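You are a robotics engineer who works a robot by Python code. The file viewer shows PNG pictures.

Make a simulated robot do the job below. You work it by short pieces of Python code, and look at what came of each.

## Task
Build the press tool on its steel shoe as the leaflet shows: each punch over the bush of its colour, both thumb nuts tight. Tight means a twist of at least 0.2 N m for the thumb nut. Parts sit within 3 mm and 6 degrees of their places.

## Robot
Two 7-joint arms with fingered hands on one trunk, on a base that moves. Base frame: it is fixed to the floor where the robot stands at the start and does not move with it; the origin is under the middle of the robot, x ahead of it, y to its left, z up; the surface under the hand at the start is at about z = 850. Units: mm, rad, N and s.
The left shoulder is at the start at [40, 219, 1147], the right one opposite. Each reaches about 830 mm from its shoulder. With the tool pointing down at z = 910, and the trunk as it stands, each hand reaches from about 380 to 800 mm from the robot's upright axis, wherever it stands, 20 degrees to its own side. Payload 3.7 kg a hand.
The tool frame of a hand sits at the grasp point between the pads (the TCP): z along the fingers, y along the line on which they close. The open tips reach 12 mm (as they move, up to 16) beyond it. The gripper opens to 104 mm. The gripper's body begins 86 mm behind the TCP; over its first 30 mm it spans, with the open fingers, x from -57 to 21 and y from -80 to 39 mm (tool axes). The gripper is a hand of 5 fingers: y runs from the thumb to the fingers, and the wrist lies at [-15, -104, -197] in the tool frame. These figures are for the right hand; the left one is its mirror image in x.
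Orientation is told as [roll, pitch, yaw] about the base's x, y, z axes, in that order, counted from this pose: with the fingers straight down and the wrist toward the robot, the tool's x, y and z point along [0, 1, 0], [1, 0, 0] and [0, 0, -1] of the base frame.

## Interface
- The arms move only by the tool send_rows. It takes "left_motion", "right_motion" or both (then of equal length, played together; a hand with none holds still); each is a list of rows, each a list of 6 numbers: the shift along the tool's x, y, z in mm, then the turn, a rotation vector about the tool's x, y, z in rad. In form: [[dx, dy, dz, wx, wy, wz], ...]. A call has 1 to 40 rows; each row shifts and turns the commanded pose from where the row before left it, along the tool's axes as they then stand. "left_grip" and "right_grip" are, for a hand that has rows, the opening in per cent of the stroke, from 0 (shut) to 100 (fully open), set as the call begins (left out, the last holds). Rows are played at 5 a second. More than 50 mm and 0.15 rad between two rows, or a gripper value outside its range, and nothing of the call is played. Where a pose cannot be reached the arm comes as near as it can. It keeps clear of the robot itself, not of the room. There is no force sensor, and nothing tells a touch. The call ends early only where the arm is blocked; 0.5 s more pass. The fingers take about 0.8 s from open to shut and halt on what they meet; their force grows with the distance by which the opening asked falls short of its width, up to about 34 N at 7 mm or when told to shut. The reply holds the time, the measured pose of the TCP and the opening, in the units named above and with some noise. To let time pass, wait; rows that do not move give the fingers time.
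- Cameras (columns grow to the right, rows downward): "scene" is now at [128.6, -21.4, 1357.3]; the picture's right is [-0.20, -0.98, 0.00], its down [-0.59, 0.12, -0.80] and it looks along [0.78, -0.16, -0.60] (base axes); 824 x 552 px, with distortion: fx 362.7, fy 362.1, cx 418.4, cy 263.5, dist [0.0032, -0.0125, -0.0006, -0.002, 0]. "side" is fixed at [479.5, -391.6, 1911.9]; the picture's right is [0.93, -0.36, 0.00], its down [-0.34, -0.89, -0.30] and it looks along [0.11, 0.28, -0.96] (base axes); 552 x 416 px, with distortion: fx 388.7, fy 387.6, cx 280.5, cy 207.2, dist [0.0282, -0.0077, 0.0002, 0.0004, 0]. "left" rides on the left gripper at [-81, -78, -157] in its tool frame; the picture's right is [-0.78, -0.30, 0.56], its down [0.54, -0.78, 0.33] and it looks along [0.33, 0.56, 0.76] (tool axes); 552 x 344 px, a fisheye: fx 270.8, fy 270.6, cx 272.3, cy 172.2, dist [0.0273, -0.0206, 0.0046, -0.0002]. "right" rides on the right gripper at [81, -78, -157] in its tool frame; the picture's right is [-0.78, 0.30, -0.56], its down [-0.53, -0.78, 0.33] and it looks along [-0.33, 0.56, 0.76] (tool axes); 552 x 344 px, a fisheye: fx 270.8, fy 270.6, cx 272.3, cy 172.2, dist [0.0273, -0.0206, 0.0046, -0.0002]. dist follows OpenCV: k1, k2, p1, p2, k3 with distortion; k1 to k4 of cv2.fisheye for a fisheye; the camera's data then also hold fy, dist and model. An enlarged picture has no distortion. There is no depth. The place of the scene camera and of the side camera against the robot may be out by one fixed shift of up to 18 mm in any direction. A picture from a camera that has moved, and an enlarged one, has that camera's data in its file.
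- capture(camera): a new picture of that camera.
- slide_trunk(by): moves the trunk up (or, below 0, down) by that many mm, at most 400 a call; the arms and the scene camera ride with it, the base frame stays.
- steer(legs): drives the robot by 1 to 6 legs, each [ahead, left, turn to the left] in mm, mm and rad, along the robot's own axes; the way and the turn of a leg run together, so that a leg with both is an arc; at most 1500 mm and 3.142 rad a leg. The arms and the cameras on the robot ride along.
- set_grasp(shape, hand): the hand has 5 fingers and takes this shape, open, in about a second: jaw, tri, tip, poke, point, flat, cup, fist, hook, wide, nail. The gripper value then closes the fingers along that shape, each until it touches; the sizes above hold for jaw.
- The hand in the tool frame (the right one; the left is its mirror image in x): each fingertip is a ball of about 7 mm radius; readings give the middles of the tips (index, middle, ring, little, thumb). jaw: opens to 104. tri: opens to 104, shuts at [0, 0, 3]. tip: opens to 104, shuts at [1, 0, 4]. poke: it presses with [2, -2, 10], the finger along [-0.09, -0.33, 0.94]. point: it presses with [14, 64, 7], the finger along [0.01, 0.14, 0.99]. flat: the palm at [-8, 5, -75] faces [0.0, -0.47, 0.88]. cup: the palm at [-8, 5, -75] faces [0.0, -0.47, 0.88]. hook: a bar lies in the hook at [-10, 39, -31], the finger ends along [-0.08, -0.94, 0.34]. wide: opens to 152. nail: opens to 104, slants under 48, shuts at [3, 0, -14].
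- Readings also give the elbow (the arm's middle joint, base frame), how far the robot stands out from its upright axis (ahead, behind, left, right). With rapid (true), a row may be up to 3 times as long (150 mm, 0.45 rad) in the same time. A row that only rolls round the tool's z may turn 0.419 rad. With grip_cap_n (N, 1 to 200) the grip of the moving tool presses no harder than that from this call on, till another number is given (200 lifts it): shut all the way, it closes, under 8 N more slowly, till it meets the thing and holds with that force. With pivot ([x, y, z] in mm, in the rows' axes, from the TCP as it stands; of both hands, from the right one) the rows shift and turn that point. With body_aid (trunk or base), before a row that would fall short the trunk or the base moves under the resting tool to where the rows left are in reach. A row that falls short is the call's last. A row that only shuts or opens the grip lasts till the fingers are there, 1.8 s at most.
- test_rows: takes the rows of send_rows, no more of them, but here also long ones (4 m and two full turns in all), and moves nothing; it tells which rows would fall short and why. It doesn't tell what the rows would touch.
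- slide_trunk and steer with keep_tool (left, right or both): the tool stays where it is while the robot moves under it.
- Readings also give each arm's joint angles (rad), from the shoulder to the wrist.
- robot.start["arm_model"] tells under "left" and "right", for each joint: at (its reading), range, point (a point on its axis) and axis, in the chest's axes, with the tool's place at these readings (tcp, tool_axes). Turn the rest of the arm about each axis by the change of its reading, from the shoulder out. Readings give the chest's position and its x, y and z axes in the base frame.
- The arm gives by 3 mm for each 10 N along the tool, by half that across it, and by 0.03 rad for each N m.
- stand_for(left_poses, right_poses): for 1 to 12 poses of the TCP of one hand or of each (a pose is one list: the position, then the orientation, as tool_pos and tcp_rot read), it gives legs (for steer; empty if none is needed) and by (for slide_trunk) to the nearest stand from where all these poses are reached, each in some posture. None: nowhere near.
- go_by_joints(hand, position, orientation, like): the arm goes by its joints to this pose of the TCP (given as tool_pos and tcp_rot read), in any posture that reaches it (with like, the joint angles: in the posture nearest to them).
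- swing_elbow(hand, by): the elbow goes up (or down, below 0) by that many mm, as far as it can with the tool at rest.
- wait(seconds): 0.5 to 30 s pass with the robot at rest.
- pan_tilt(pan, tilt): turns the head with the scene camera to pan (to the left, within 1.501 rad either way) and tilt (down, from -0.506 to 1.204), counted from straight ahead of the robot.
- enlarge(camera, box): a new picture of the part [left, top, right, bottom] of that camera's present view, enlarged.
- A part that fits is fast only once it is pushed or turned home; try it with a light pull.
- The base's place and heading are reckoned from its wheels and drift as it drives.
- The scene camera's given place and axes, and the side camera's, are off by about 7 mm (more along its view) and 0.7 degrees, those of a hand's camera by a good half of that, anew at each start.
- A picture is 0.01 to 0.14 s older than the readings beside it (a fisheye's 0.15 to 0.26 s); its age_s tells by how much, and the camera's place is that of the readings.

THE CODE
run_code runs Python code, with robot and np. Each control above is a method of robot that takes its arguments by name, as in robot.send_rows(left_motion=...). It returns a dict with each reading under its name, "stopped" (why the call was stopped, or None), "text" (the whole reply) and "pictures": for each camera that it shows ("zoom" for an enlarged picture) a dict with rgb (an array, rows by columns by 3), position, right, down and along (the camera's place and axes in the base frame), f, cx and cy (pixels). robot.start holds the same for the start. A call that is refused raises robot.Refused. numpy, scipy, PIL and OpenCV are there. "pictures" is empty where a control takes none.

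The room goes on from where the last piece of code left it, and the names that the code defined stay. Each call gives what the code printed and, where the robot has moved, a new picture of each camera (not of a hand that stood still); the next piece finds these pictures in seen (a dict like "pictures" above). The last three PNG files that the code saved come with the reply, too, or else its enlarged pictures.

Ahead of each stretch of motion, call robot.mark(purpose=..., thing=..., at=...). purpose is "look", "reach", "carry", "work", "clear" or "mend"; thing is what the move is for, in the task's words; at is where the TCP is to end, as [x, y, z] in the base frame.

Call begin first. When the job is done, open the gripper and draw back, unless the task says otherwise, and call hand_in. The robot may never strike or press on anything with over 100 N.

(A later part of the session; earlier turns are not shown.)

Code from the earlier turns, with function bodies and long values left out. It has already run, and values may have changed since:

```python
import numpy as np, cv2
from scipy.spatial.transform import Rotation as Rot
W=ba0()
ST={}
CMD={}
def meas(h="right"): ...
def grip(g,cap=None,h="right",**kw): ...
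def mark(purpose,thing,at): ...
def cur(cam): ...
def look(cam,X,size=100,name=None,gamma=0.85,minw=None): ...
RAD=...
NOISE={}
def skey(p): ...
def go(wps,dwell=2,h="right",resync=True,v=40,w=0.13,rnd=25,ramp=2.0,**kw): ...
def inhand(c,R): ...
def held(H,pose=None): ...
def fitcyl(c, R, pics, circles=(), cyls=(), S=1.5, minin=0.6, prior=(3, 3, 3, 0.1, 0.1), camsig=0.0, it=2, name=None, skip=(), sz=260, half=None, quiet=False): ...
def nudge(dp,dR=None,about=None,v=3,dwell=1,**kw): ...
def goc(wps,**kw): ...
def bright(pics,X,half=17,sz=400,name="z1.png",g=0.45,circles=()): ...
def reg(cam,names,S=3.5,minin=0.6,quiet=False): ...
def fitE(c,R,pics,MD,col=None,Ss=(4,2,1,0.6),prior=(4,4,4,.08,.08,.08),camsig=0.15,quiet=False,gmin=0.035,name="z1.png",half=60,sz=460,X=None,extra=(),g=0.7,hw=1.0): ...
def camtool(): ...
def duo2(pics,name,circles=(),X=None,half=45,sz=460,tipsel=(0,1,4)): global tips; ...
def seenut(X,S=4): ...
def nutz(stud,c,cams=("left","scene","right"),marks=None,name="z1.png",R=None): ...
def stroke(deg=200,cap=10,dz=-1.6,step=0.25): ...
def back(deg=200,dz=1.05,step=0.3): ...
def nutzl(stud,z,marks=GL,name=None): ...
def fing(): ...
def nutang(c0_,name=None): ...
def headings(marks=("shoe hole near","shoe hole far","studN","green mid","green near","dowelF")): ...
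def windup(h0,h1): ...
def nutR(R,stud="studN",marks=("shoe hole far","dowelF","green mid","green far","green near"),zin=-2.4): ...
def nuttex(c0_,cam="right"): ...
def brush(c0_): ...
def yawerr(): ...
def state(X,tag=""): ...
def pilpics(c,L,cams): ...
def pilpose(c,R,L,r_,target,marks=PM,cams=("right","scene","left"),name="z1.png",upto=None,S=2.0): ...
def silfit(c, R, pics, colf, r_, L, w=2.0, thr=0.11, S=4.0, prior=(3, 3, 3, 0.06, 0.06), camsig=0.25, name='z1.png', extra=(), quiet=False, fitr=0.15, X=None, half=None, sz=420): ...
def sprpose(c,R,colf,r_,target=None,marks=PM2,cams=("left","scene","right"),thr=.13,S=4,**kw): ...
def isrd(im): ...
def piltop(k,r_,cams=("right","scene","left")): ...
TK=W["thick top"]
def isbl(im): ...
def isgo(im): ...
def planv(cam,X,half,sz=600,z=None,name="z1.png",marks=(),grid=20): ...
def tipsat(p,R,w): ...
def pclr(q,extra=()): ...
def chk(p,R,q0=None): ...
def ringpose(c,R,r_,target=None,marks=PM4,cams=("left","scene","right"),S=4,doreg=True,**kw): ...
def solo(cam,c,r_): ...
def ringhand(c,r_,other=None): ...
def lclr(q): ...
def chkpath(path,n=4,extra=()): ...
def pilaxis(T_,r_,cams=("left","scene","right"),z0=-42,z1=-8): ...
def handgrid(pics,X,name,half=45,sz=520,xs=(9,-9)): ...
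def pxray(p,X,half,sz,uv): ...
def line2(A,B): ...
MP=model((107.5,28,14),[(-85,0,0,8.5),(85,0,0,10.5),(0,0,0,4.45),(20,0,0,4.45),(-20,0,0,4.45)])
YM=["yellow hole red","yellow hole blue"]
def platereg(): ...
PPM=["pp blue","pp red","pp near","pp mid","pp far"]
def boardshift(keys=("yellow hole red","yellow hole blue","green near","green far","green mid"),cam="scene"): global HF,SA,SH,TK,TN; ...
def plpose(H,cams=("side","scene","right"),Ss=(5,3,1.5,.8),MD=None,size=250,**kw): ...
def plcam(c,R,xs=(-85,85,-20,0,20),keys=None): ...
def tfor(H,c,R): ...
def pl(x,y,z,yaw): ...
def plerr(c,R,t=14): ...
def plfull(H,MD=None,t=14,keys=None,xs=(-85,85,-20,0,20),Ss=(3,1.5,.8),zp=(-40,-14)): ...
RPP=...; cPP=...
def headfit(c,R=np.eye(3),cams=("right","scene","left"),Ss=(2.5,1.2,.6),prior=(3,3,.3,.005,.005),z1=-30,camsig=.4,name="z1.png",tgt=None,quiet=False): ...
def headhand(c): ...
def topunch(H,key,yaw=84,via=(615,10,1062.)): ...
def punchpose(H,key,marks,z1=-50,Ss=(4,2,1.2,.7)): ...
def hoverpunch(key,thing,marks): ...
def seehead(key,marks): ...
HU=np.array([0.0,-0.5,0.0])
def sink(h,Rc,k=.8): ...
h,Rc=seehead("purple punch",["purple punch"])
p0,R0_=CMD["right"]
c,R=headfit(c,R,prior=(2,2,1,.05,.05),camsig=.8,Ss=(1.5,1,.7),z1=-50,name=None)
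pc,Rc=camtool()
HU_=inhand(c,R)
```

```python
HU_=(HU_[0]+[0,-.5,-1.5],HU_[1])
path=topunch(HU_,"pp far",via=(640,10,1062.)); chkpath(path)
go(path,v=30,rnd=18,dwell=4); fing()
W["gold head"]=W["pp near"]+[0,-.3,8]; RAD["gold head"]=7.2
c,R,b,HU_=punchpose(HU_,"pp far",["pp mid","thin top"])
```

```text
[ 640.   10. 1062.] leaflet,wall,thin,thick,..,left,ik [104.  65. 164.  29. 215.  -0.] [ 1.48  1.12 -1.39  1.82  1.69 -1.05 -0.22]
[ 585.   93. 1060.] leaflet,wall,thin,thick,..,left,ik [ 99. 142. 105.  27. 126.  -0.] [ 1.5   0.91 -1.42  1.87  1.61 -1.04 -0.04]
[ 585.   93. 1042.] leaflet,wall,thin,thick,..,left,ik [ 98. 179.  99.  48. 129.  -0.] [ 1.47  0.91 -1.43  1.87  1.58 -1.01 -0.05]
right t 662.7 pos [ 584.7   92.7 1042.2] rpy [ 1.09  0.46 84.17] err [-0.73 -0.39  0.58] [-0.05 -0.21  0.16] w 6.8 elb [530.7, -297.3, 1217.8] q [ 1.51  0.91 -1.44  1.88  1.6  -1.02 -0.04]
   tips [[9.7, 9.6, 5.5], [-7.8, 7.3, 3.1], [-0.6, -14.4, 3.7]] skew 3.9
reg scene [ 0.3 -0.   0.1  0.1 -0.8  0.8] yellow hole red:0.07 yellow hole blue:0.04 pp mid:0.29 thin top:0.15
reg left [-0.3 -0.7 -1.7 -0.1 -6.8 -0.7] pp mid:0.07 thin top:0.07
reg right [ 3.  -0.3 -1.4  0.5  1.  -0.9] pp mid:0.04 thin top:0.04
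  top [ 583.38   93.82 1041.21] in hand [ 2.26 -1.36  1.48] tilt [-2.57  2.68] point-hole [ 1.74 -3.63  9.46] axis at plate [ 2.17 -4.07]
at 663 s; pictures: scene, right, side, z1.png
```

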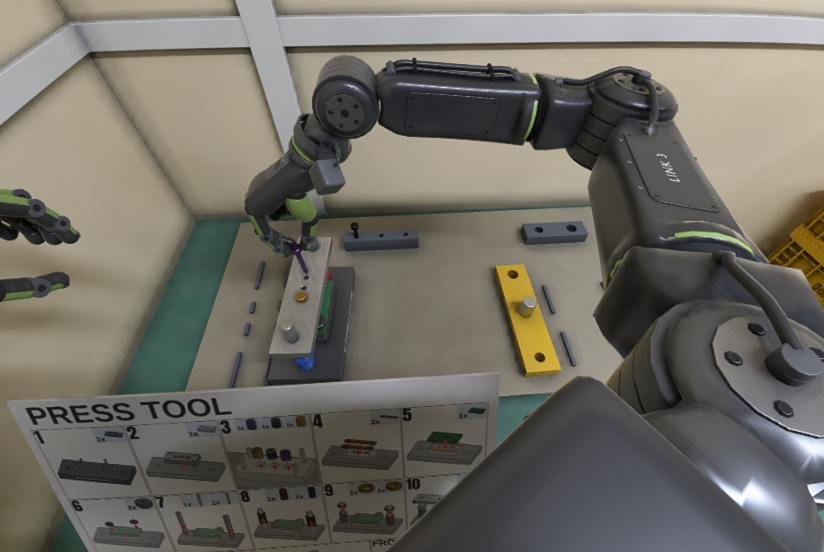

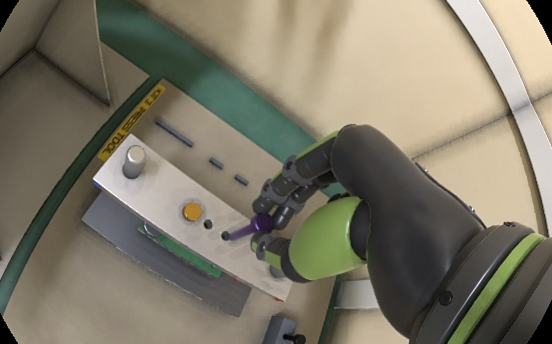

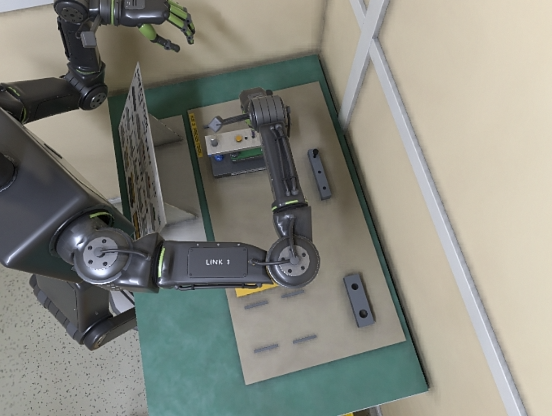

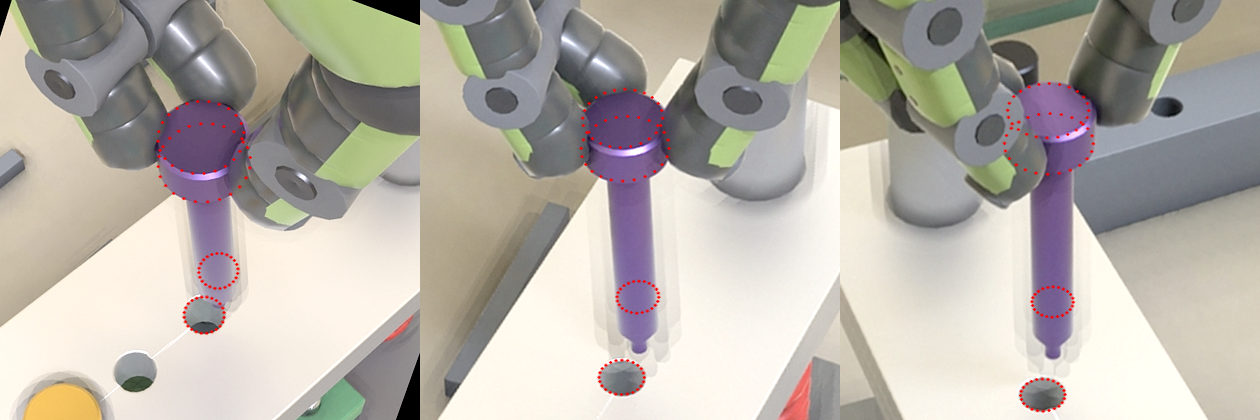

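```python
W["thin top"][2]=1003.6
def aim(c,R,b,key,gap=1.5,k=.8,fr=.85):
    dR=Rot.from_rotvec(fr*np.cross(R[:,2],[0,0,1.])).as_matrix(); b2=c+dR@(b-c); e=b2-W[key]
    nudge([-e[0]*k,-e[1]*k,-(e[2]-gap)],dR=dR,about=c,v=2.5,dwell=3,w=.02)
aim(c,R,b,"pp far")
c,R,b,HU_=punchpose(HU_,"pp far",["pp mid","thin top"])
```

```text
right t 664.4 pos [ 585.4   94.2 1033.7] rpy [ 3.61 -1.49 84.22] err [-0.63  0.28  0.01] [-0.13 -0.09  0.24] w 6.8 elb [528.2, -301.8, 1207.1] q [ 1.46  0.92 -1.43  1.86  1.64 -0.98 -0.09]
reg scene [ 0.5 -0.   0.3  0.2 -0.8  0.8] yellow hole red:0.06 yellow hole blue:0.03 pp mid:0.36 thin top:0.19
reg left [-0.9 -0.5 -2.2  0.9 -6.2 -0.6] pp mid:0.08 thin top:0.08
reg right [ 1.4 -1.   0.   1.4  1.  -1.1] pp mid:0.04 thin top:0.03
  top [ 583.83   95.1  1032.57] in hand [ 1.86 -1.73  0.75] tilt [ 0.53 -0.53] point-hole [-1.28  1.23  0.69] axis at plate [-1.28  1.24]
at 664 s; pictures: scene, right, side, z1.png
```

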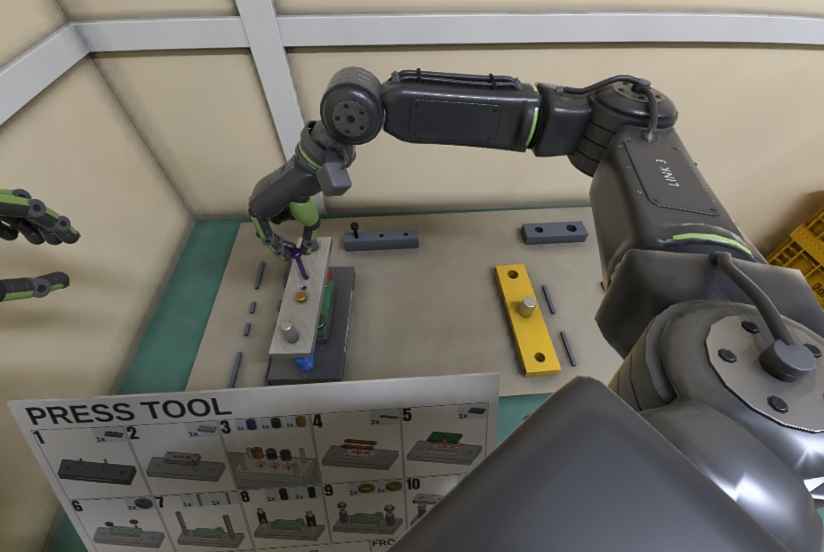

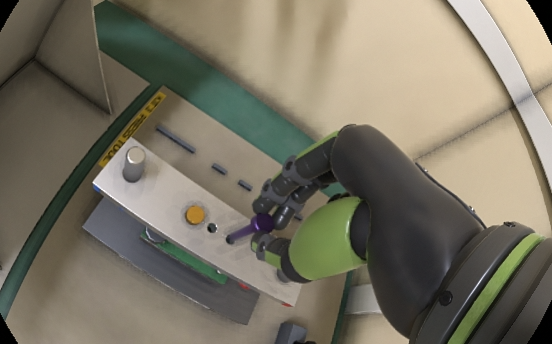

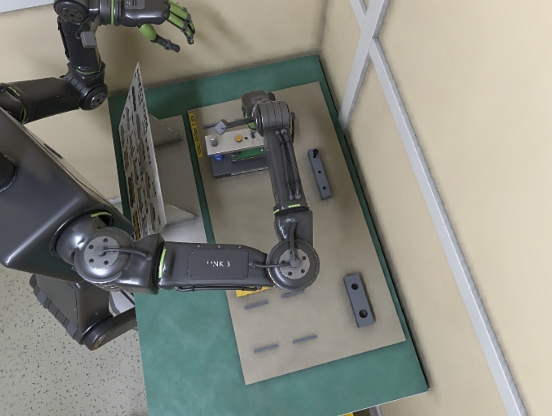

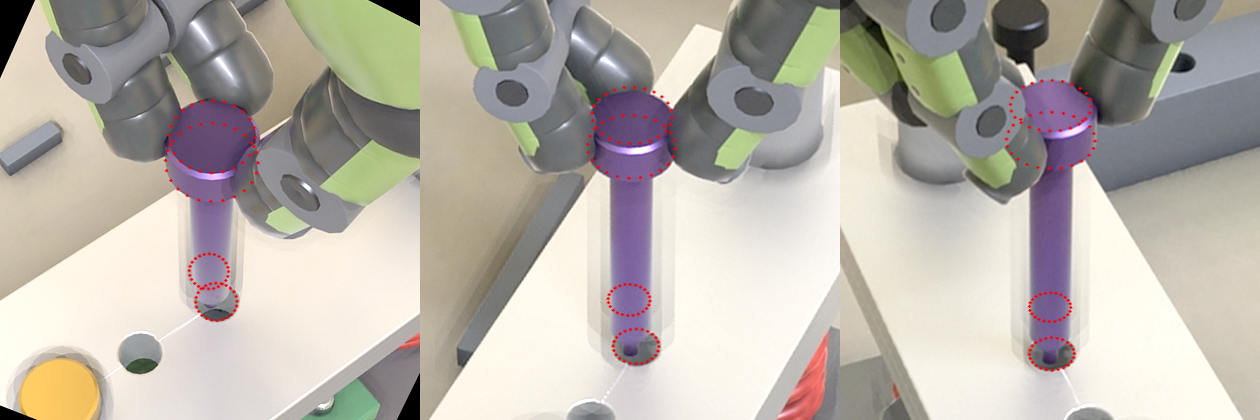

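```python
p0,R0_=CMD["right"]
goc([(p0+[.8,-.9,-3],R0_),(p0+[.8,-.9,-40],R0_)],v=5,rnd=1.5,ramp=1,dwell=3); fing()
c,R,b,HU_=punchpose(HU_,"pp far",["pp mid","thin top"],z1=-24,Ss=(3,1.5,.7)); print(W["green far"],b-W["green far"])
Xg=TK+[-20,0,5]
bright([look(cam,Xg,120) for cam in ("left","scene","right")],Xg,half=50,sz=400,g=.6,name="z2.png")
```

```text
right t 667.1 pos [586.3  93.3 993.4] rpy [ 3.61 -1.49 84.22] err [-0.53  0.28 -0.29] [-0.13 -0.09  0.24] w 6.8 elb [526.8, -303.0, 1189.9] q [ 1.38  0.92 -1.45  1.85  1.58 -0.9  -0.11]
   tips [[9.7, 9.6, 5.5], [-7.8, 7.3, 3.1], [-0.6, -14.4, 3.7]] skew 3.9
reg scene [ 0.4 -0.2  0.1  0.1 -0.7  1.1] yellow hole red:0.08 yellow hole blue:0.05 pp mid:0.20 thin top:0.12
reg left [-1.1 -0.4 -2.4  1.2 -6.3 -0.6] pp mid:0.08 thin top:0.08
reg right [ 1.1  0.1  0.2  0.8  1.  -1.6] pp mid:0.05 thin top:0.04
  top [585.36  94.52 991.08] in hand [ 1.72 -0.89  1.65] tilt [0.66 0.59] point-hole [  0.1   -0.59 -40.8 ] axis at plate [ 0.57 -0.17]
[582.97  94.51 920.17] [ 1.65 -0.65  6.92]
at 667 s; pictures: scene, right, side, z1.png, z2.png
```

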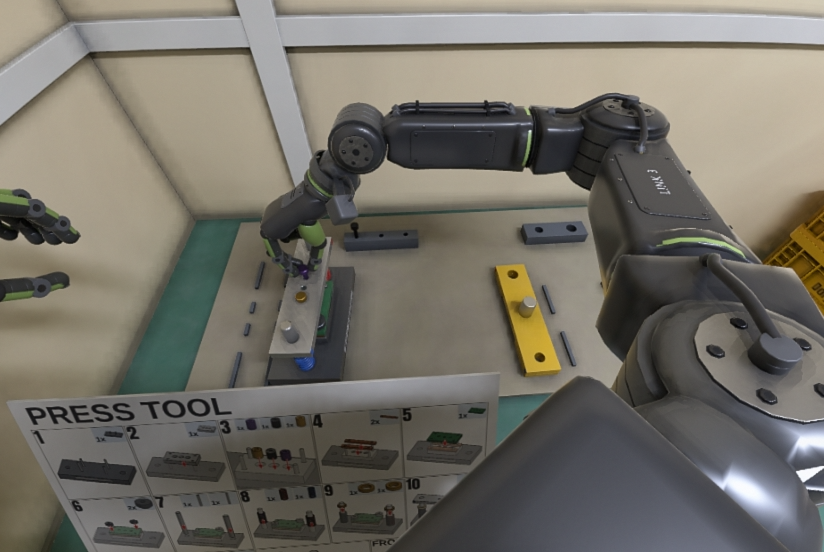

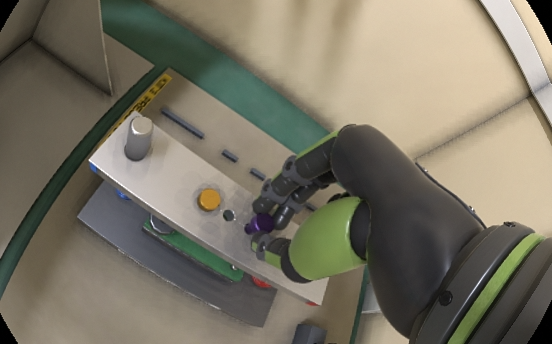

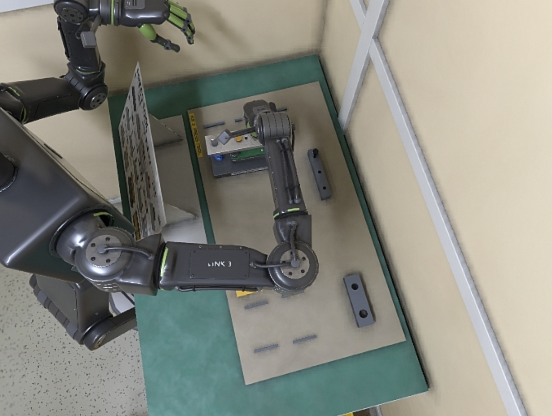

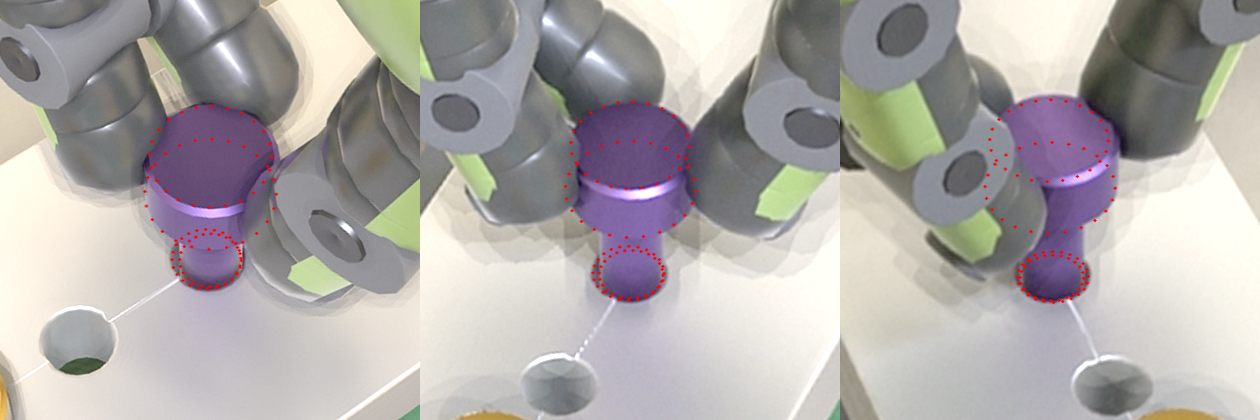

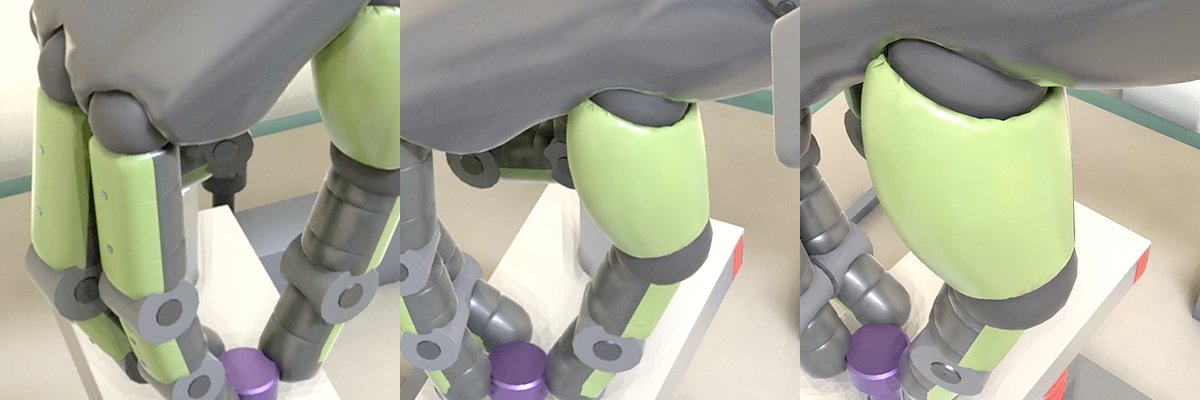

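```python
nudge([0,0,-11.3],v=3,dwell=2)
mark("clear","purple punch",meas()[0]+[0,0,45])
grip(25,20)
reg("scene",YM+["pp mid"]); reg("left",["pp mid"]); reg("right",["pp mid"])
Xh=W["pp far"]+[0,0,8]
bright([look(cam,Xh,50) for cam in ("right","scene","left")],Xh,half=20,sz=400,g=.7,circles=[(Xh,7.2),(Xh-[0,0,8],8)])
```

```text
right t 668.6 pos [587.   92.4 983.4] rpy [ 3.61 -1.49 84.22] err [ 0.17 -0.62  1.01] [-0.13 -0.09  0.24] w 6.8 elb [526.8, -303.0, 1189.9] q [ 1.4   0.92 -1.5   1.84  1.59 -0.87 -0.12]
right t 669.9 pos [587.1  92.3 983.4] rpy [ 3.61 -1.49 84.22] err [ 0.27 -0.72  1.01] [-0.13 -0.09  0.24] w 26.6 elb [526.8, -303.0, 1189.9] q [ 1.4   0.92 -1.5   1.84  1.59 -0.87 -0.12]
reg scene [-0.1 -0.4 -0.1 -0.4 -0.2  1. ] yellow hole red:0.12 yellow hole blue:0.09 pp mid:0.05
reg left [-1.  -0.4  0.8  0.4 -1.4 -0.1] pp mid:0.01
reg right [ 2.  -0.5  0.2  0.3  0.7 -0.1] pp mid:0.01
at 670 s; pictures: scene, right, side, z1.png
```

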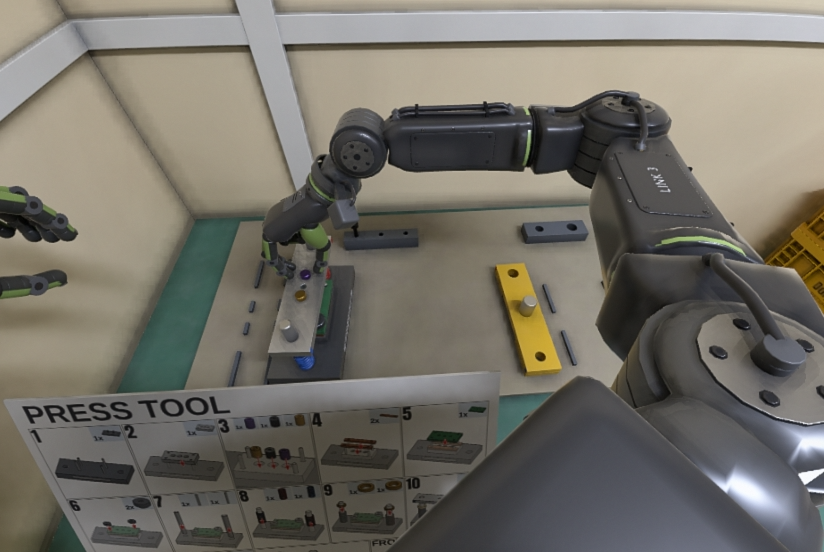

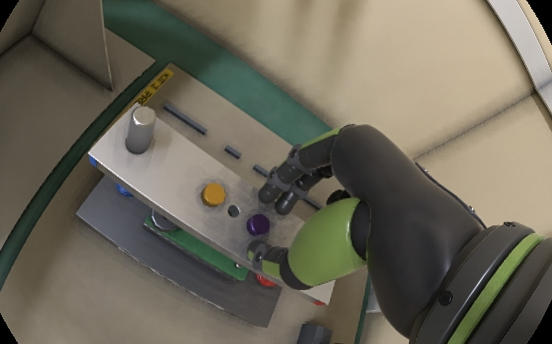

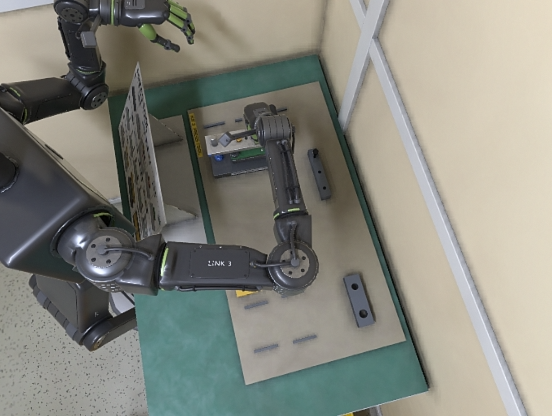

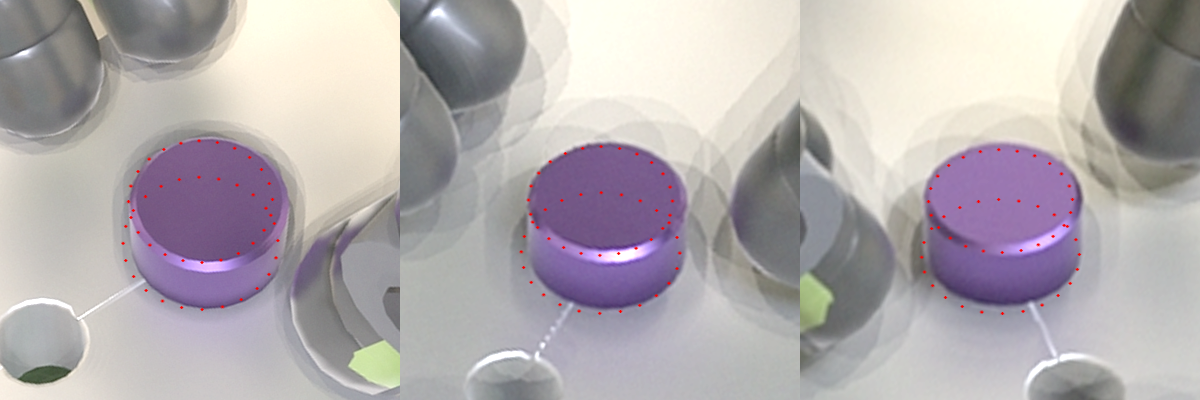

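```python
h,Rc=hoverpunch("black punch","black punch",["black punch"])
```

```text
right t 672.9 pos [733.8  11.4 946.4] rpy [-0.06 -0.06 72.02] err [-0.54 -0.31  0.2 ] [ 0.04 -0.07  0.02] w 26.3 elb [520.6, -312.3, 1181.0] q [ 1.33  0.95 -1.47  1.41  1.71 -0.85 -0.45]
   tips [[8.5, 20.5, 3.6], [-7.5, 20.5, 4.2], [0.4, -20.6, 3.2]] skew 0.1
reg scene [ 0.  -0.2  0.3 -0.2 -0.2  0.7] yellow hole red:0.04 yellow hole blue:0.03 thin top:0.01
reg right [ 0.8 -0.5  0.1  0.3  0.4 -0.1] black punch:0.01
head in hand [-1.11 -0.38 21.44] [734.01  12.71 944.44] [733.8  11.4 946.4]
at 673 s; pictures: scene, right, side, z2.png
```

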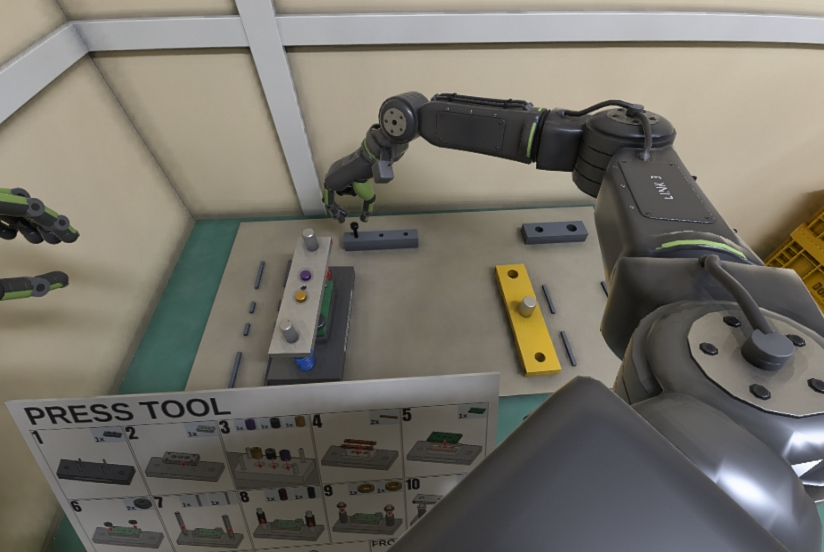

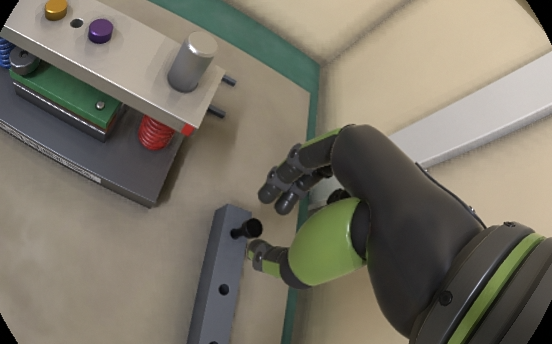

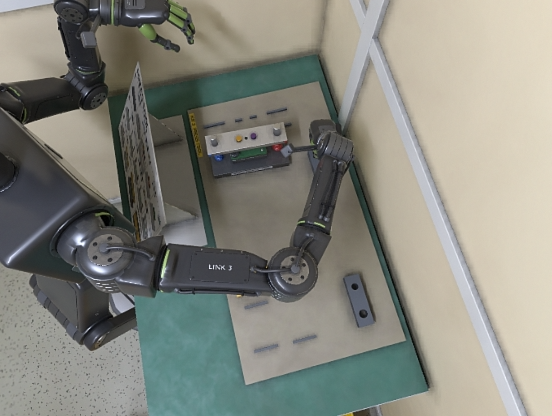

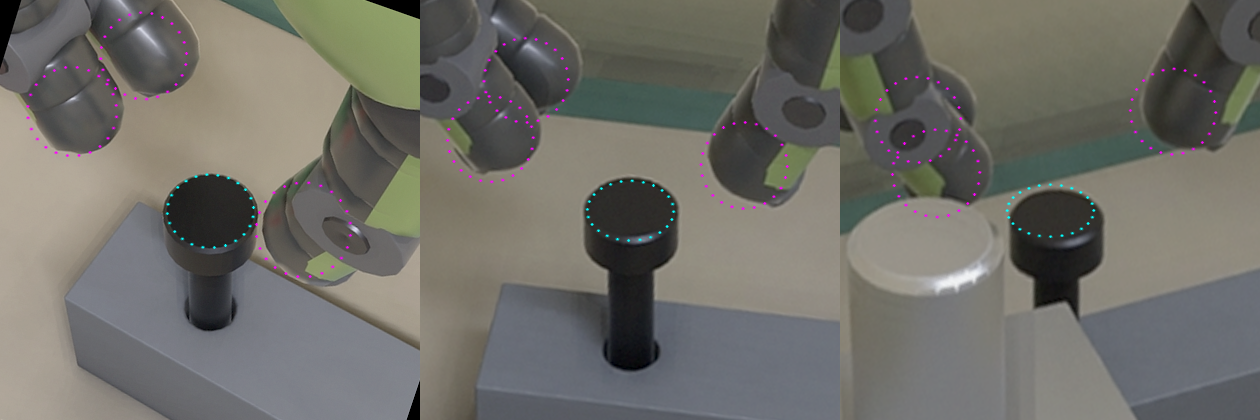

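```python
sink(h+[0,0,1.0],Rc); h,Rc=seehead("black punch",["black punch"])
```

```text
right t 674.8 pos [735.6  11.4 922.7] rpy [-0.06 -0.06 72.02] err [ 0.36 -0.15 -1.06] [ 0.04 -0.07  0.02] w 26.3 elb [521.4, -306.4, 1172.0] q [ 1.29  0.93 -1.47  1.38  1.71 -0.81 -0.48]
reg scene [ 0.1 -0.2  0.4 -0.2 -0.2  0.7] yellow hole red:0.04 yellow hole blue:0.03 thin top:0.02
reg right [ 1.7 -0.8  0.1  0.4  0.6 -0.1] black punch:0.01
head in hand [-0.39 -1.23 -1.74] [735.    13.32 921.27] [735.6  11.4 922.7]
at 675 s; pictures: scene, right, side, z2.png
```

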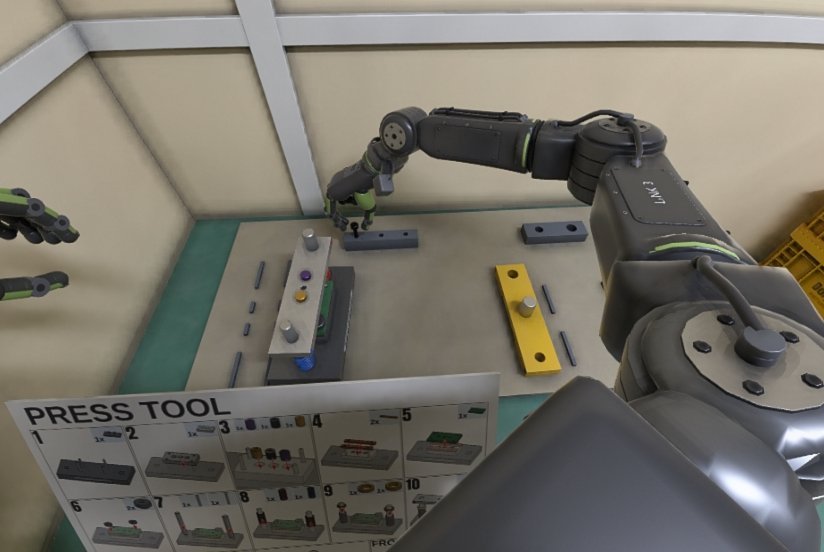

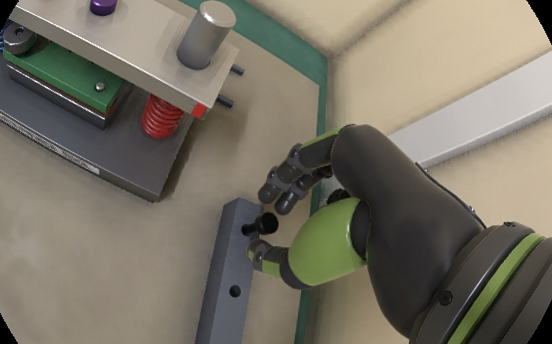

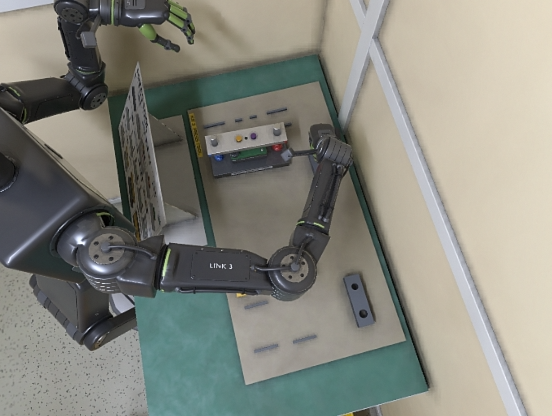

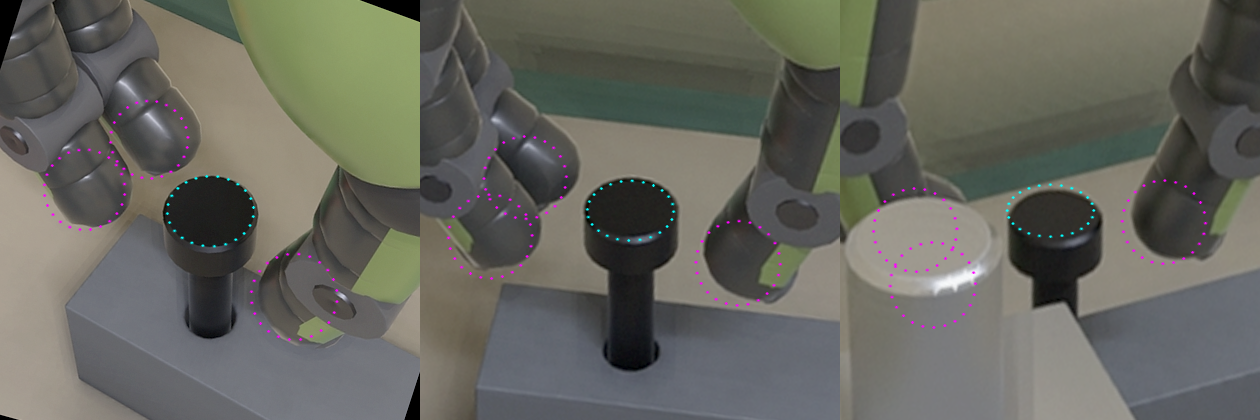

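```python
nudge([0,0,0.5],v=1.5,dwell=4,grip=0,cap=6); fing()
assert 5<ST["right_grip_width"]<15
mark("carry","black punch",W["pp mid"]+[0,0,12])
p0,R0_=CMD["right"]
goc([(p0+[0,0,62],R0_)],v=12,dwell=3); fing()
W["purple head"]=W["pp far"]+[0.5,-.5,8]; RAD["purple head"]=7.2
reg("scene",YM+["pp mid"]); reg("left",["pp mid"]); reg("right",["pp mid"])
c,R=held((np.array([0,-1,0.]),np.diag([-1,1,-1.]))); R=np.eye(3)
c,R=headfit(c,R,prior=(3,3,3,.05,.05),camsig=.6,Ss=(5,3,2,1.2,.7),z1=-50); pc,Rc=camtool(); print(Rc.T@(c-pc)); HU_=inhand(c,R)
```

```text
right t 676.9 pos [735.7  11.9 923.1] rpy [-0.06 -0.06 72.02] err [ 0.46  0.35 -1.16] [ 0.04 -0.07  0.02] w 8.3 elb [519.8, -309.2, 1168.9] q [ 1.29  0.93 -1.47  1.37  1.71 -0.82 -0.48]
   tips [[9.3, 9.7, 4.0], [-9.5, 7.7, 4.1], [0.2, -14.4, 2.6]] skew -0.7
right t 679.2 pos [734.4  11.1 986.1] rpy [-0.06 -0.06 72.02] err [-0.84 -0.45 -0.16] [ 0.04 -0.07  0.02] w 8.3 elb [517.0, -315.7, 1191.6] q [ 1.38  0.96 -1.42  1.43  1.71 -0.94 -0.41]
   tips [[9.3, 9.7, 4.0], [-9.5, 7.7, 4.1], [0.2, -14.4, 2.6]] skew -0.7
reg scene [-0.  -0.5 -0.1 -0.3 -0.3  1.1] yellow hole red:0.10 yellow hole blue:0.08 pp mid:0.04
reg left [-1.1 -0.4  0.9  0.4 -1.5 -0.1] pp mid:0.01
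reg right [ 1.6 -0.3  1.1 -0.1  0.9  0.4] pp mid:0.01
cyl c [737.98  12.07 983.09] axis deg [1.35 1.1 ] sd [0.6  0.31 0.9 ] [0.17 0.42] 0.s0+:0.14 0.s0-:0.31 0.s1+:0.06 0.s1-:-0.00 0.s2+:0.04 0.s2-:-0.04 0.s3+:0.02 0.s3-:0.43 1.c0:0.15(r7.4) 1.s0-:0.08 1.s1+:0.04 1.s1-:0.26 1.s2+:0.29 1.s2-:0.25 1.s3+:0.30 1.s3-:0.10 2.s0+:-0.83 2.s0-:0.02 2.s1+:0.14 2.s1-:0.11 2.s2+:-0.17 2.s2-:-0.08 2.s3+:0.06 2.s3-:-0.17
[-1.31  0.28  1.35]
at 679 s; pictures: scene, right, side, z1.png
```

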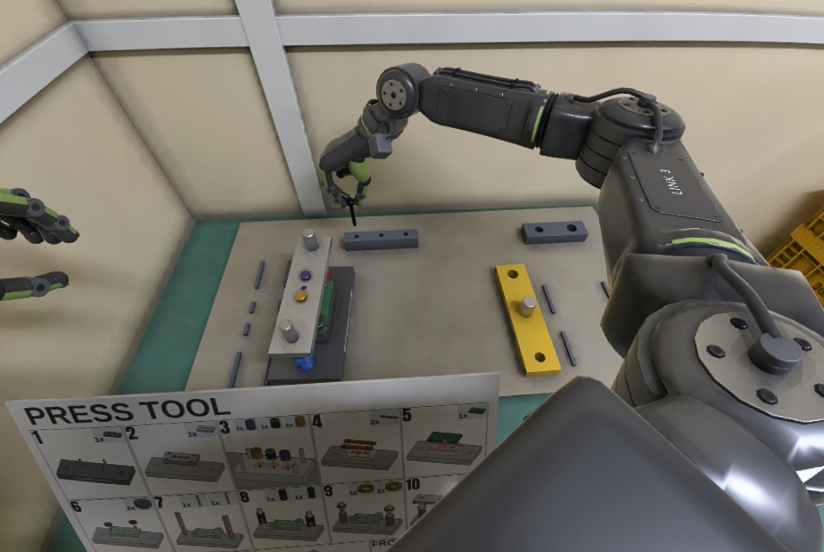

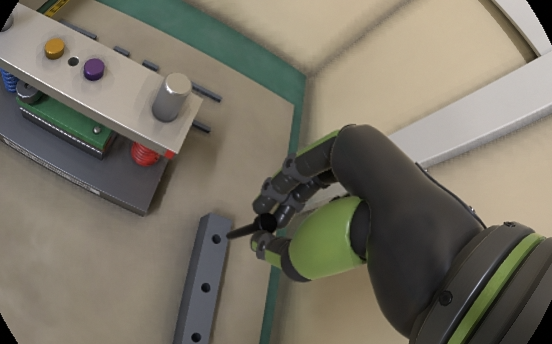

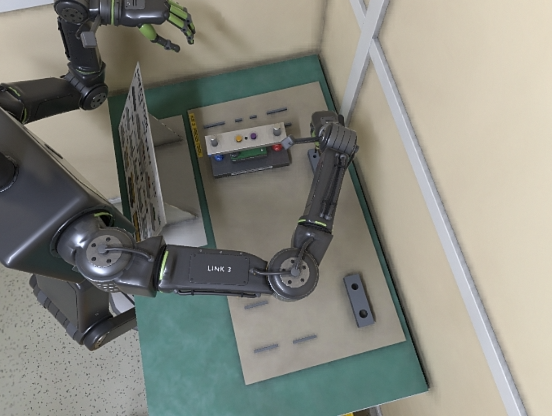

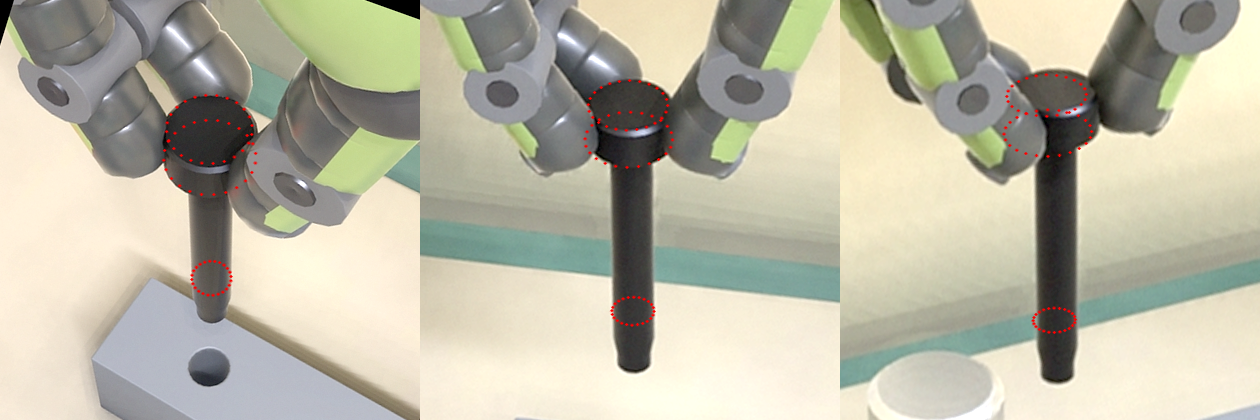

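```python
reg("scene",YM); NOISE.pop(skey(cur("left")),None); NOISE.pop(skey(cur("right")),None)
cPP,RPP=fitE(cPP,RPP,[look(cam,cPP,250) for cam in ("left","scene","side")],MP,None,Ss=(2,1.2,.8),camsig=np.array([1.0,.1,1.0]),prior=(2,2,.3,.01,.01,.02),name=None)
for k,x_ in zip(PPM,(-85,85,-20,0,20)): W[k]=cPP+RPP@[x_,0,0]
print(W["pp mid"]-W["green mid"])
reg("left",["pp mid"]); reg("right",["pp mid"])
for k,k0 in (("gold head","pp near"),("purple head","pp far")):
    X=W[k0]+[0,0,8]; pics=[look(cam,X,40) for cam in ("right","scene","left")]
    for S_ in (1.5,.7): X,_=fitcyl(X,np.eye(3),pics,[(0,7.2)],[(-7,-1,8)],S=S_,prior=(1,1,.3,.003,.003),camsig=.3,quiet=True)
    W[k]=X; print(k,X-W[k0])
HU_=(HU_[0]+[.6,-.8,-1.3],HU_[1])
path=topunch(HU_,"pp mid",via=(640,8,1062.)); chkpath(path)
go(path,v=30,rnd=18,dwell=4); fing()
HM=["gold head","purple head"]
c,R,b,HU_=punchpose(HU_,"pp mid",HM)
```

```text
reg scene [-0.  -0.1  0.4 -0.  -0.2  0.3] yellow hole red:0.04 yellow hole blue:0.04
fitE c [564.11  97.63 967.91] rpy [  0.16  -0.06 -10.05] sd [0.24 0.11 0.23] [0.1  0.04 0.02] inl ['414/491', '346/372', '366/470'] cam [ 2.   0.2 -0.5 -0.  -0.   0.   1.3  0.7 -0.2]
[ 0.85 -0.26 47.77]
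reg left [-0.8 -0.3  0.6  0.3 -1.1 -0.1] pp mid:0.01
reg right [ 1.  -0.3  0.7 -0.   0.7  0.3] pp mid:0.01
gold head [ 0.28 -0.69  7.71]
purple head [ 0.51 -0.35  8.02]
[ 640.    8. 1062.] leaflet,wall,thin,thick,..,left,ik [100.  68. 164.  25. 217.  -0.] [ 1.49  1.12 -1.39  1.83  1.7  -1.05 -0.22]
[ 562.   97. 1060.] leaflet,wall,thin,thick,..,left,ik [ 99. 150.  87.  28. 116.  -0.] [ 1.5   0.93 -1.43  1.99  1.51 -1.01  0.07]
[ 562.   97. 1042.] leaflet,wall,thin,thick,..,left,ik [ 98. 194.  80.  64. 119.  -0.] [ 1.47  0.93 -1.44  1.99  1.48 -0.97  0.07]
right t 682.3 pos [ 561.5   98.  1040.9] rpy [-0.69 -1.32 83.65] err [-0.22  1.04 -0.67] [ 0.11  0.1  -0.35] w 7.9 elb [527.0, -302.0, 1214.5] q [ 1.51  0.93 -1.46  1.99  1.5  -0.98  0.08]
   tips [[9.3, 9.7, 4.0], [-8.7, 9.3, 3.6], [0.2, -14.4, 2.6]] skew 0.2
reg scene [ 0.  -0.2 -0.  -0.1 -0.4  0.6] yellow hole red:0.08 yellow hole blue:0.06 purple head:0.18 gold head:0.89
reg left [-1.  -0.5 -0.2  0.2 -1.7 -0.6] gold head:0.08 purple head:0.08
reg right [ 1.5 -0.6 -1.2  0.9  0.8 -2.9] purple head:0.19 gold head:0.49
  top [ 561.36  100.04 1041.14] in hand [ 0.68 -0.65  0.4 ] tilt [-0.17  0.19] point-hole [-2.56  2.19  9.23] axis at plate [-2.53  2.16]
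at 682 s; pictures: scene, right, side, z1.png
```

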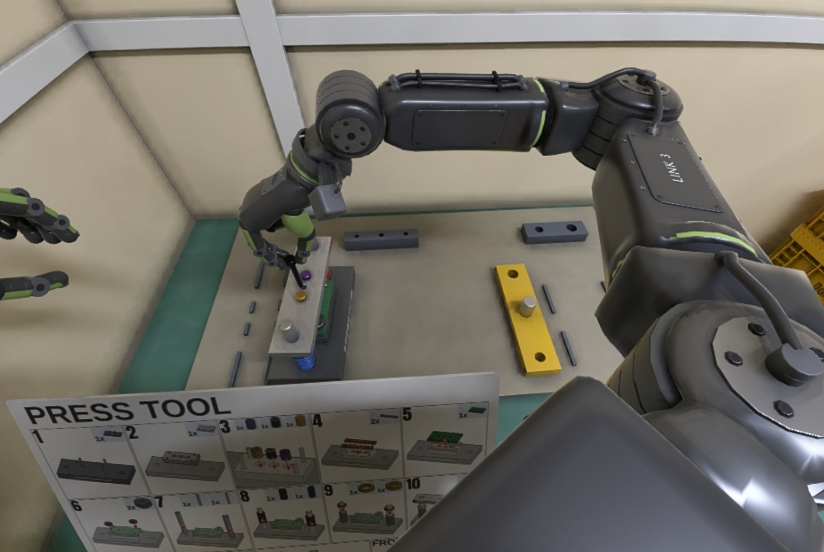

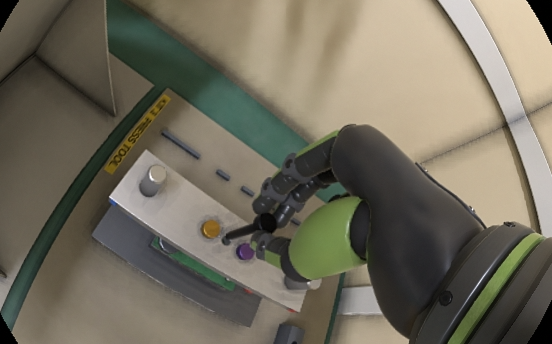

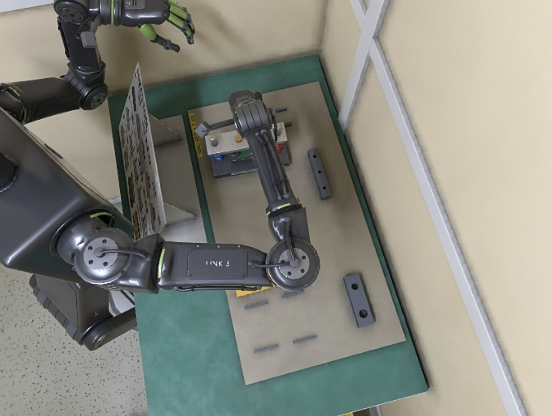

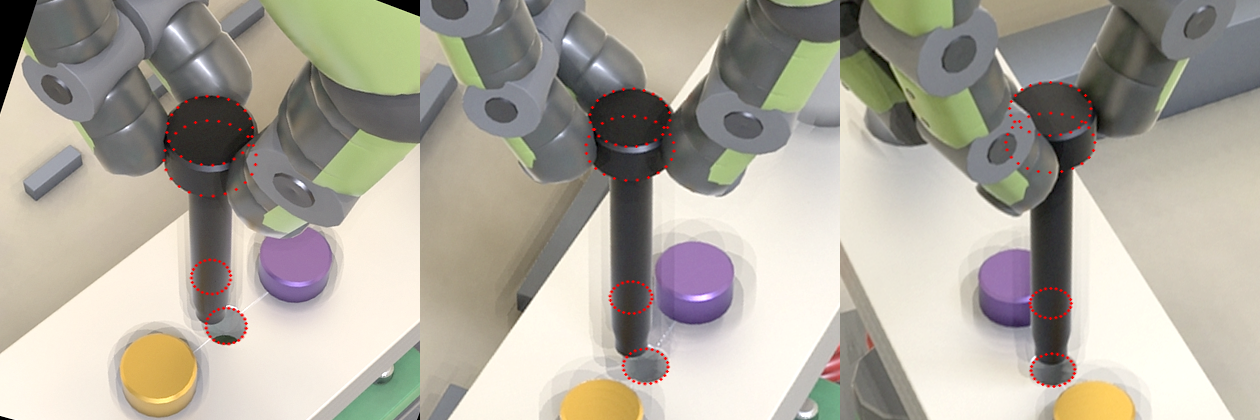

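```python
ax=W["pp mid"]-W["green mid"]; ax/=np.linalg.norm(ax)
dR=Rot.from_rotvec(np.cross(R[:,2],ax)*.85).as_matrix(); b2=c+dR@(b-c); e=b2-W["pp mid"]
nudge([-e[0]*.8,-e[1]*.75,-(e[2]-2.0)],dR=dR,about=c,v=2.5,dwell=3,w=.02)
c,R,b,HU_=punchpose(HU_,"pp mid",HM)
```

```text
right t 684.0 pos [ 566.8   97.1 1035.1] rpy [-0.06 -1.26 83.71] err [2.13 2.14 0.79] [-0.31 -0.28 -0.28] w 7.9 elb [528.2, -302.7, 1212.7] q [ 1.49  0.93 -1.46  1.97  1.51 -0.97  0.05]
reg scene [-0.   0.2  0.3  0.2 -0.3 -0.6] yellow hole red:0.06 yellow hole blue:0.07 gold head:0.39 purple head:0.18
reg left [-1.1 -0.4 -0.3  0.2 -1.7 -0.6] gold head:0.08 purple head:0.09
reg right no marks
  top [ 565.85   97.47 1032.77] in hand [ 0.32 -1.11 -0.56] tilt [ 0.26 -0.03] point-hole [ 1.45 -0.14  0.86] axis at plate [ 1.45 -0.14]
at 684 s; pictures: scene, right, side, z1.png
```

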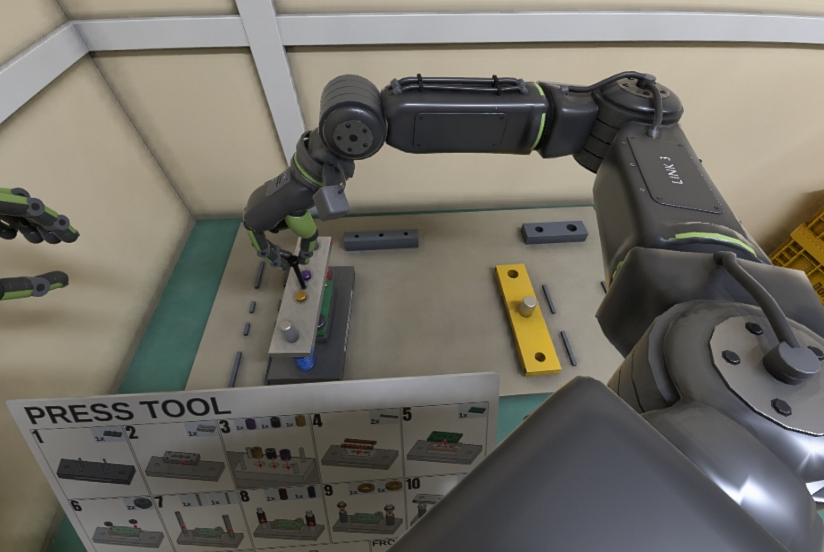

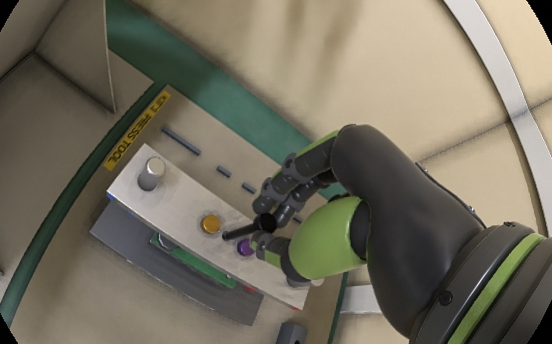

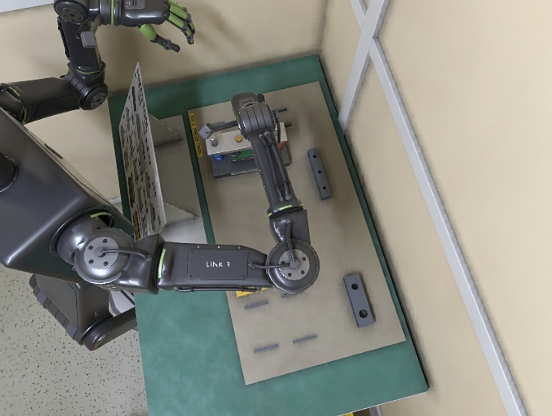

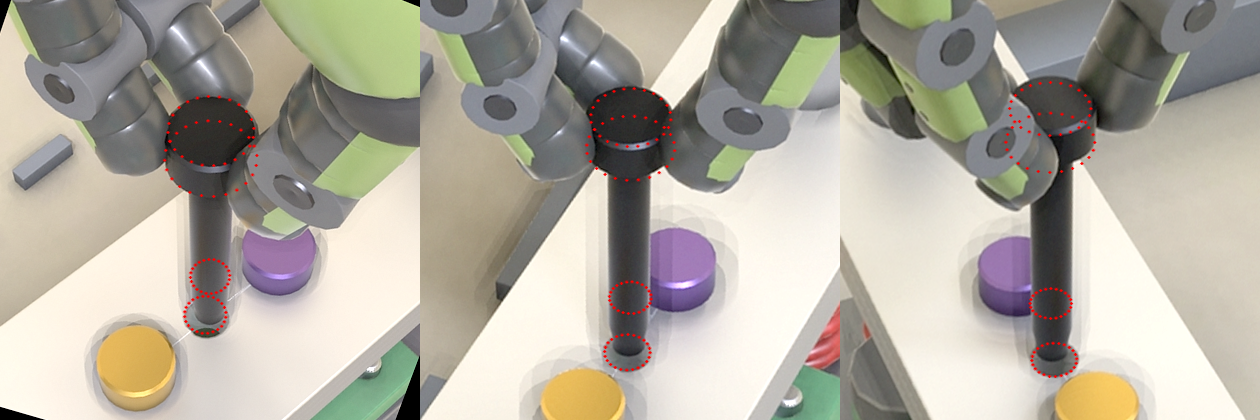

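```python
nudge([-0.6,0.1,-0.3],dR=Rot.from_rotvec([0,np.radians(.5),0]).as_matrix(),about=c,v=.8,dwell=2,w=.01)
c,R,b,HU_=punchpose(HU_,"pp mid",HM+["thin top"])
Xh=W["pp mid"]+[0,0,2]
bright([look(cam,Xh,40) for cam in ("right","scene","left")],Xh,half=12,sz=400,g=.6,name="z2.png",circles=[(W["pp mid"],4.45),(b,3)])
```

```text
right t 684.9 pos [ 564.5   97.3 1034.6] rpy [ 0.52 -1.43 83.71] err [0.41 2.24 0.59] [-0.07 -0.23 -0.26] w 7.9 elb [528.2, -302.7, 1212.7] q [ 1.49  0.93 -1.45  1.97  1.52 -0.96  0.05]
reg scene [ 0.3 -0.   0.3  0.  -0.6  0.4] yellow hole red:0.04 yellow hole blue:0.02 gold head:0.66 purple head:0.51 thin top:0.14
reg left [-1.1 -0.4 -0.8  0.2 -2.6 -0.8] gold head:0.03 purple head:0.07 thin top:0.04
reg right [ 2.2 -1.7  0.7  1.   0.6 -0.6] thin top:0.03 gold head:0.71 purple head:0.09
  top [ 565.1    98.53 1033.37] in hand [ 0.44 -0.88 -0.29] tilt [1.81 0.81] point-hole [-1.03 -0.01  1.49] axis at plate [-1.07 -0.03]
at 685 s; pictures: scene, side, z1.png, z2.png
```

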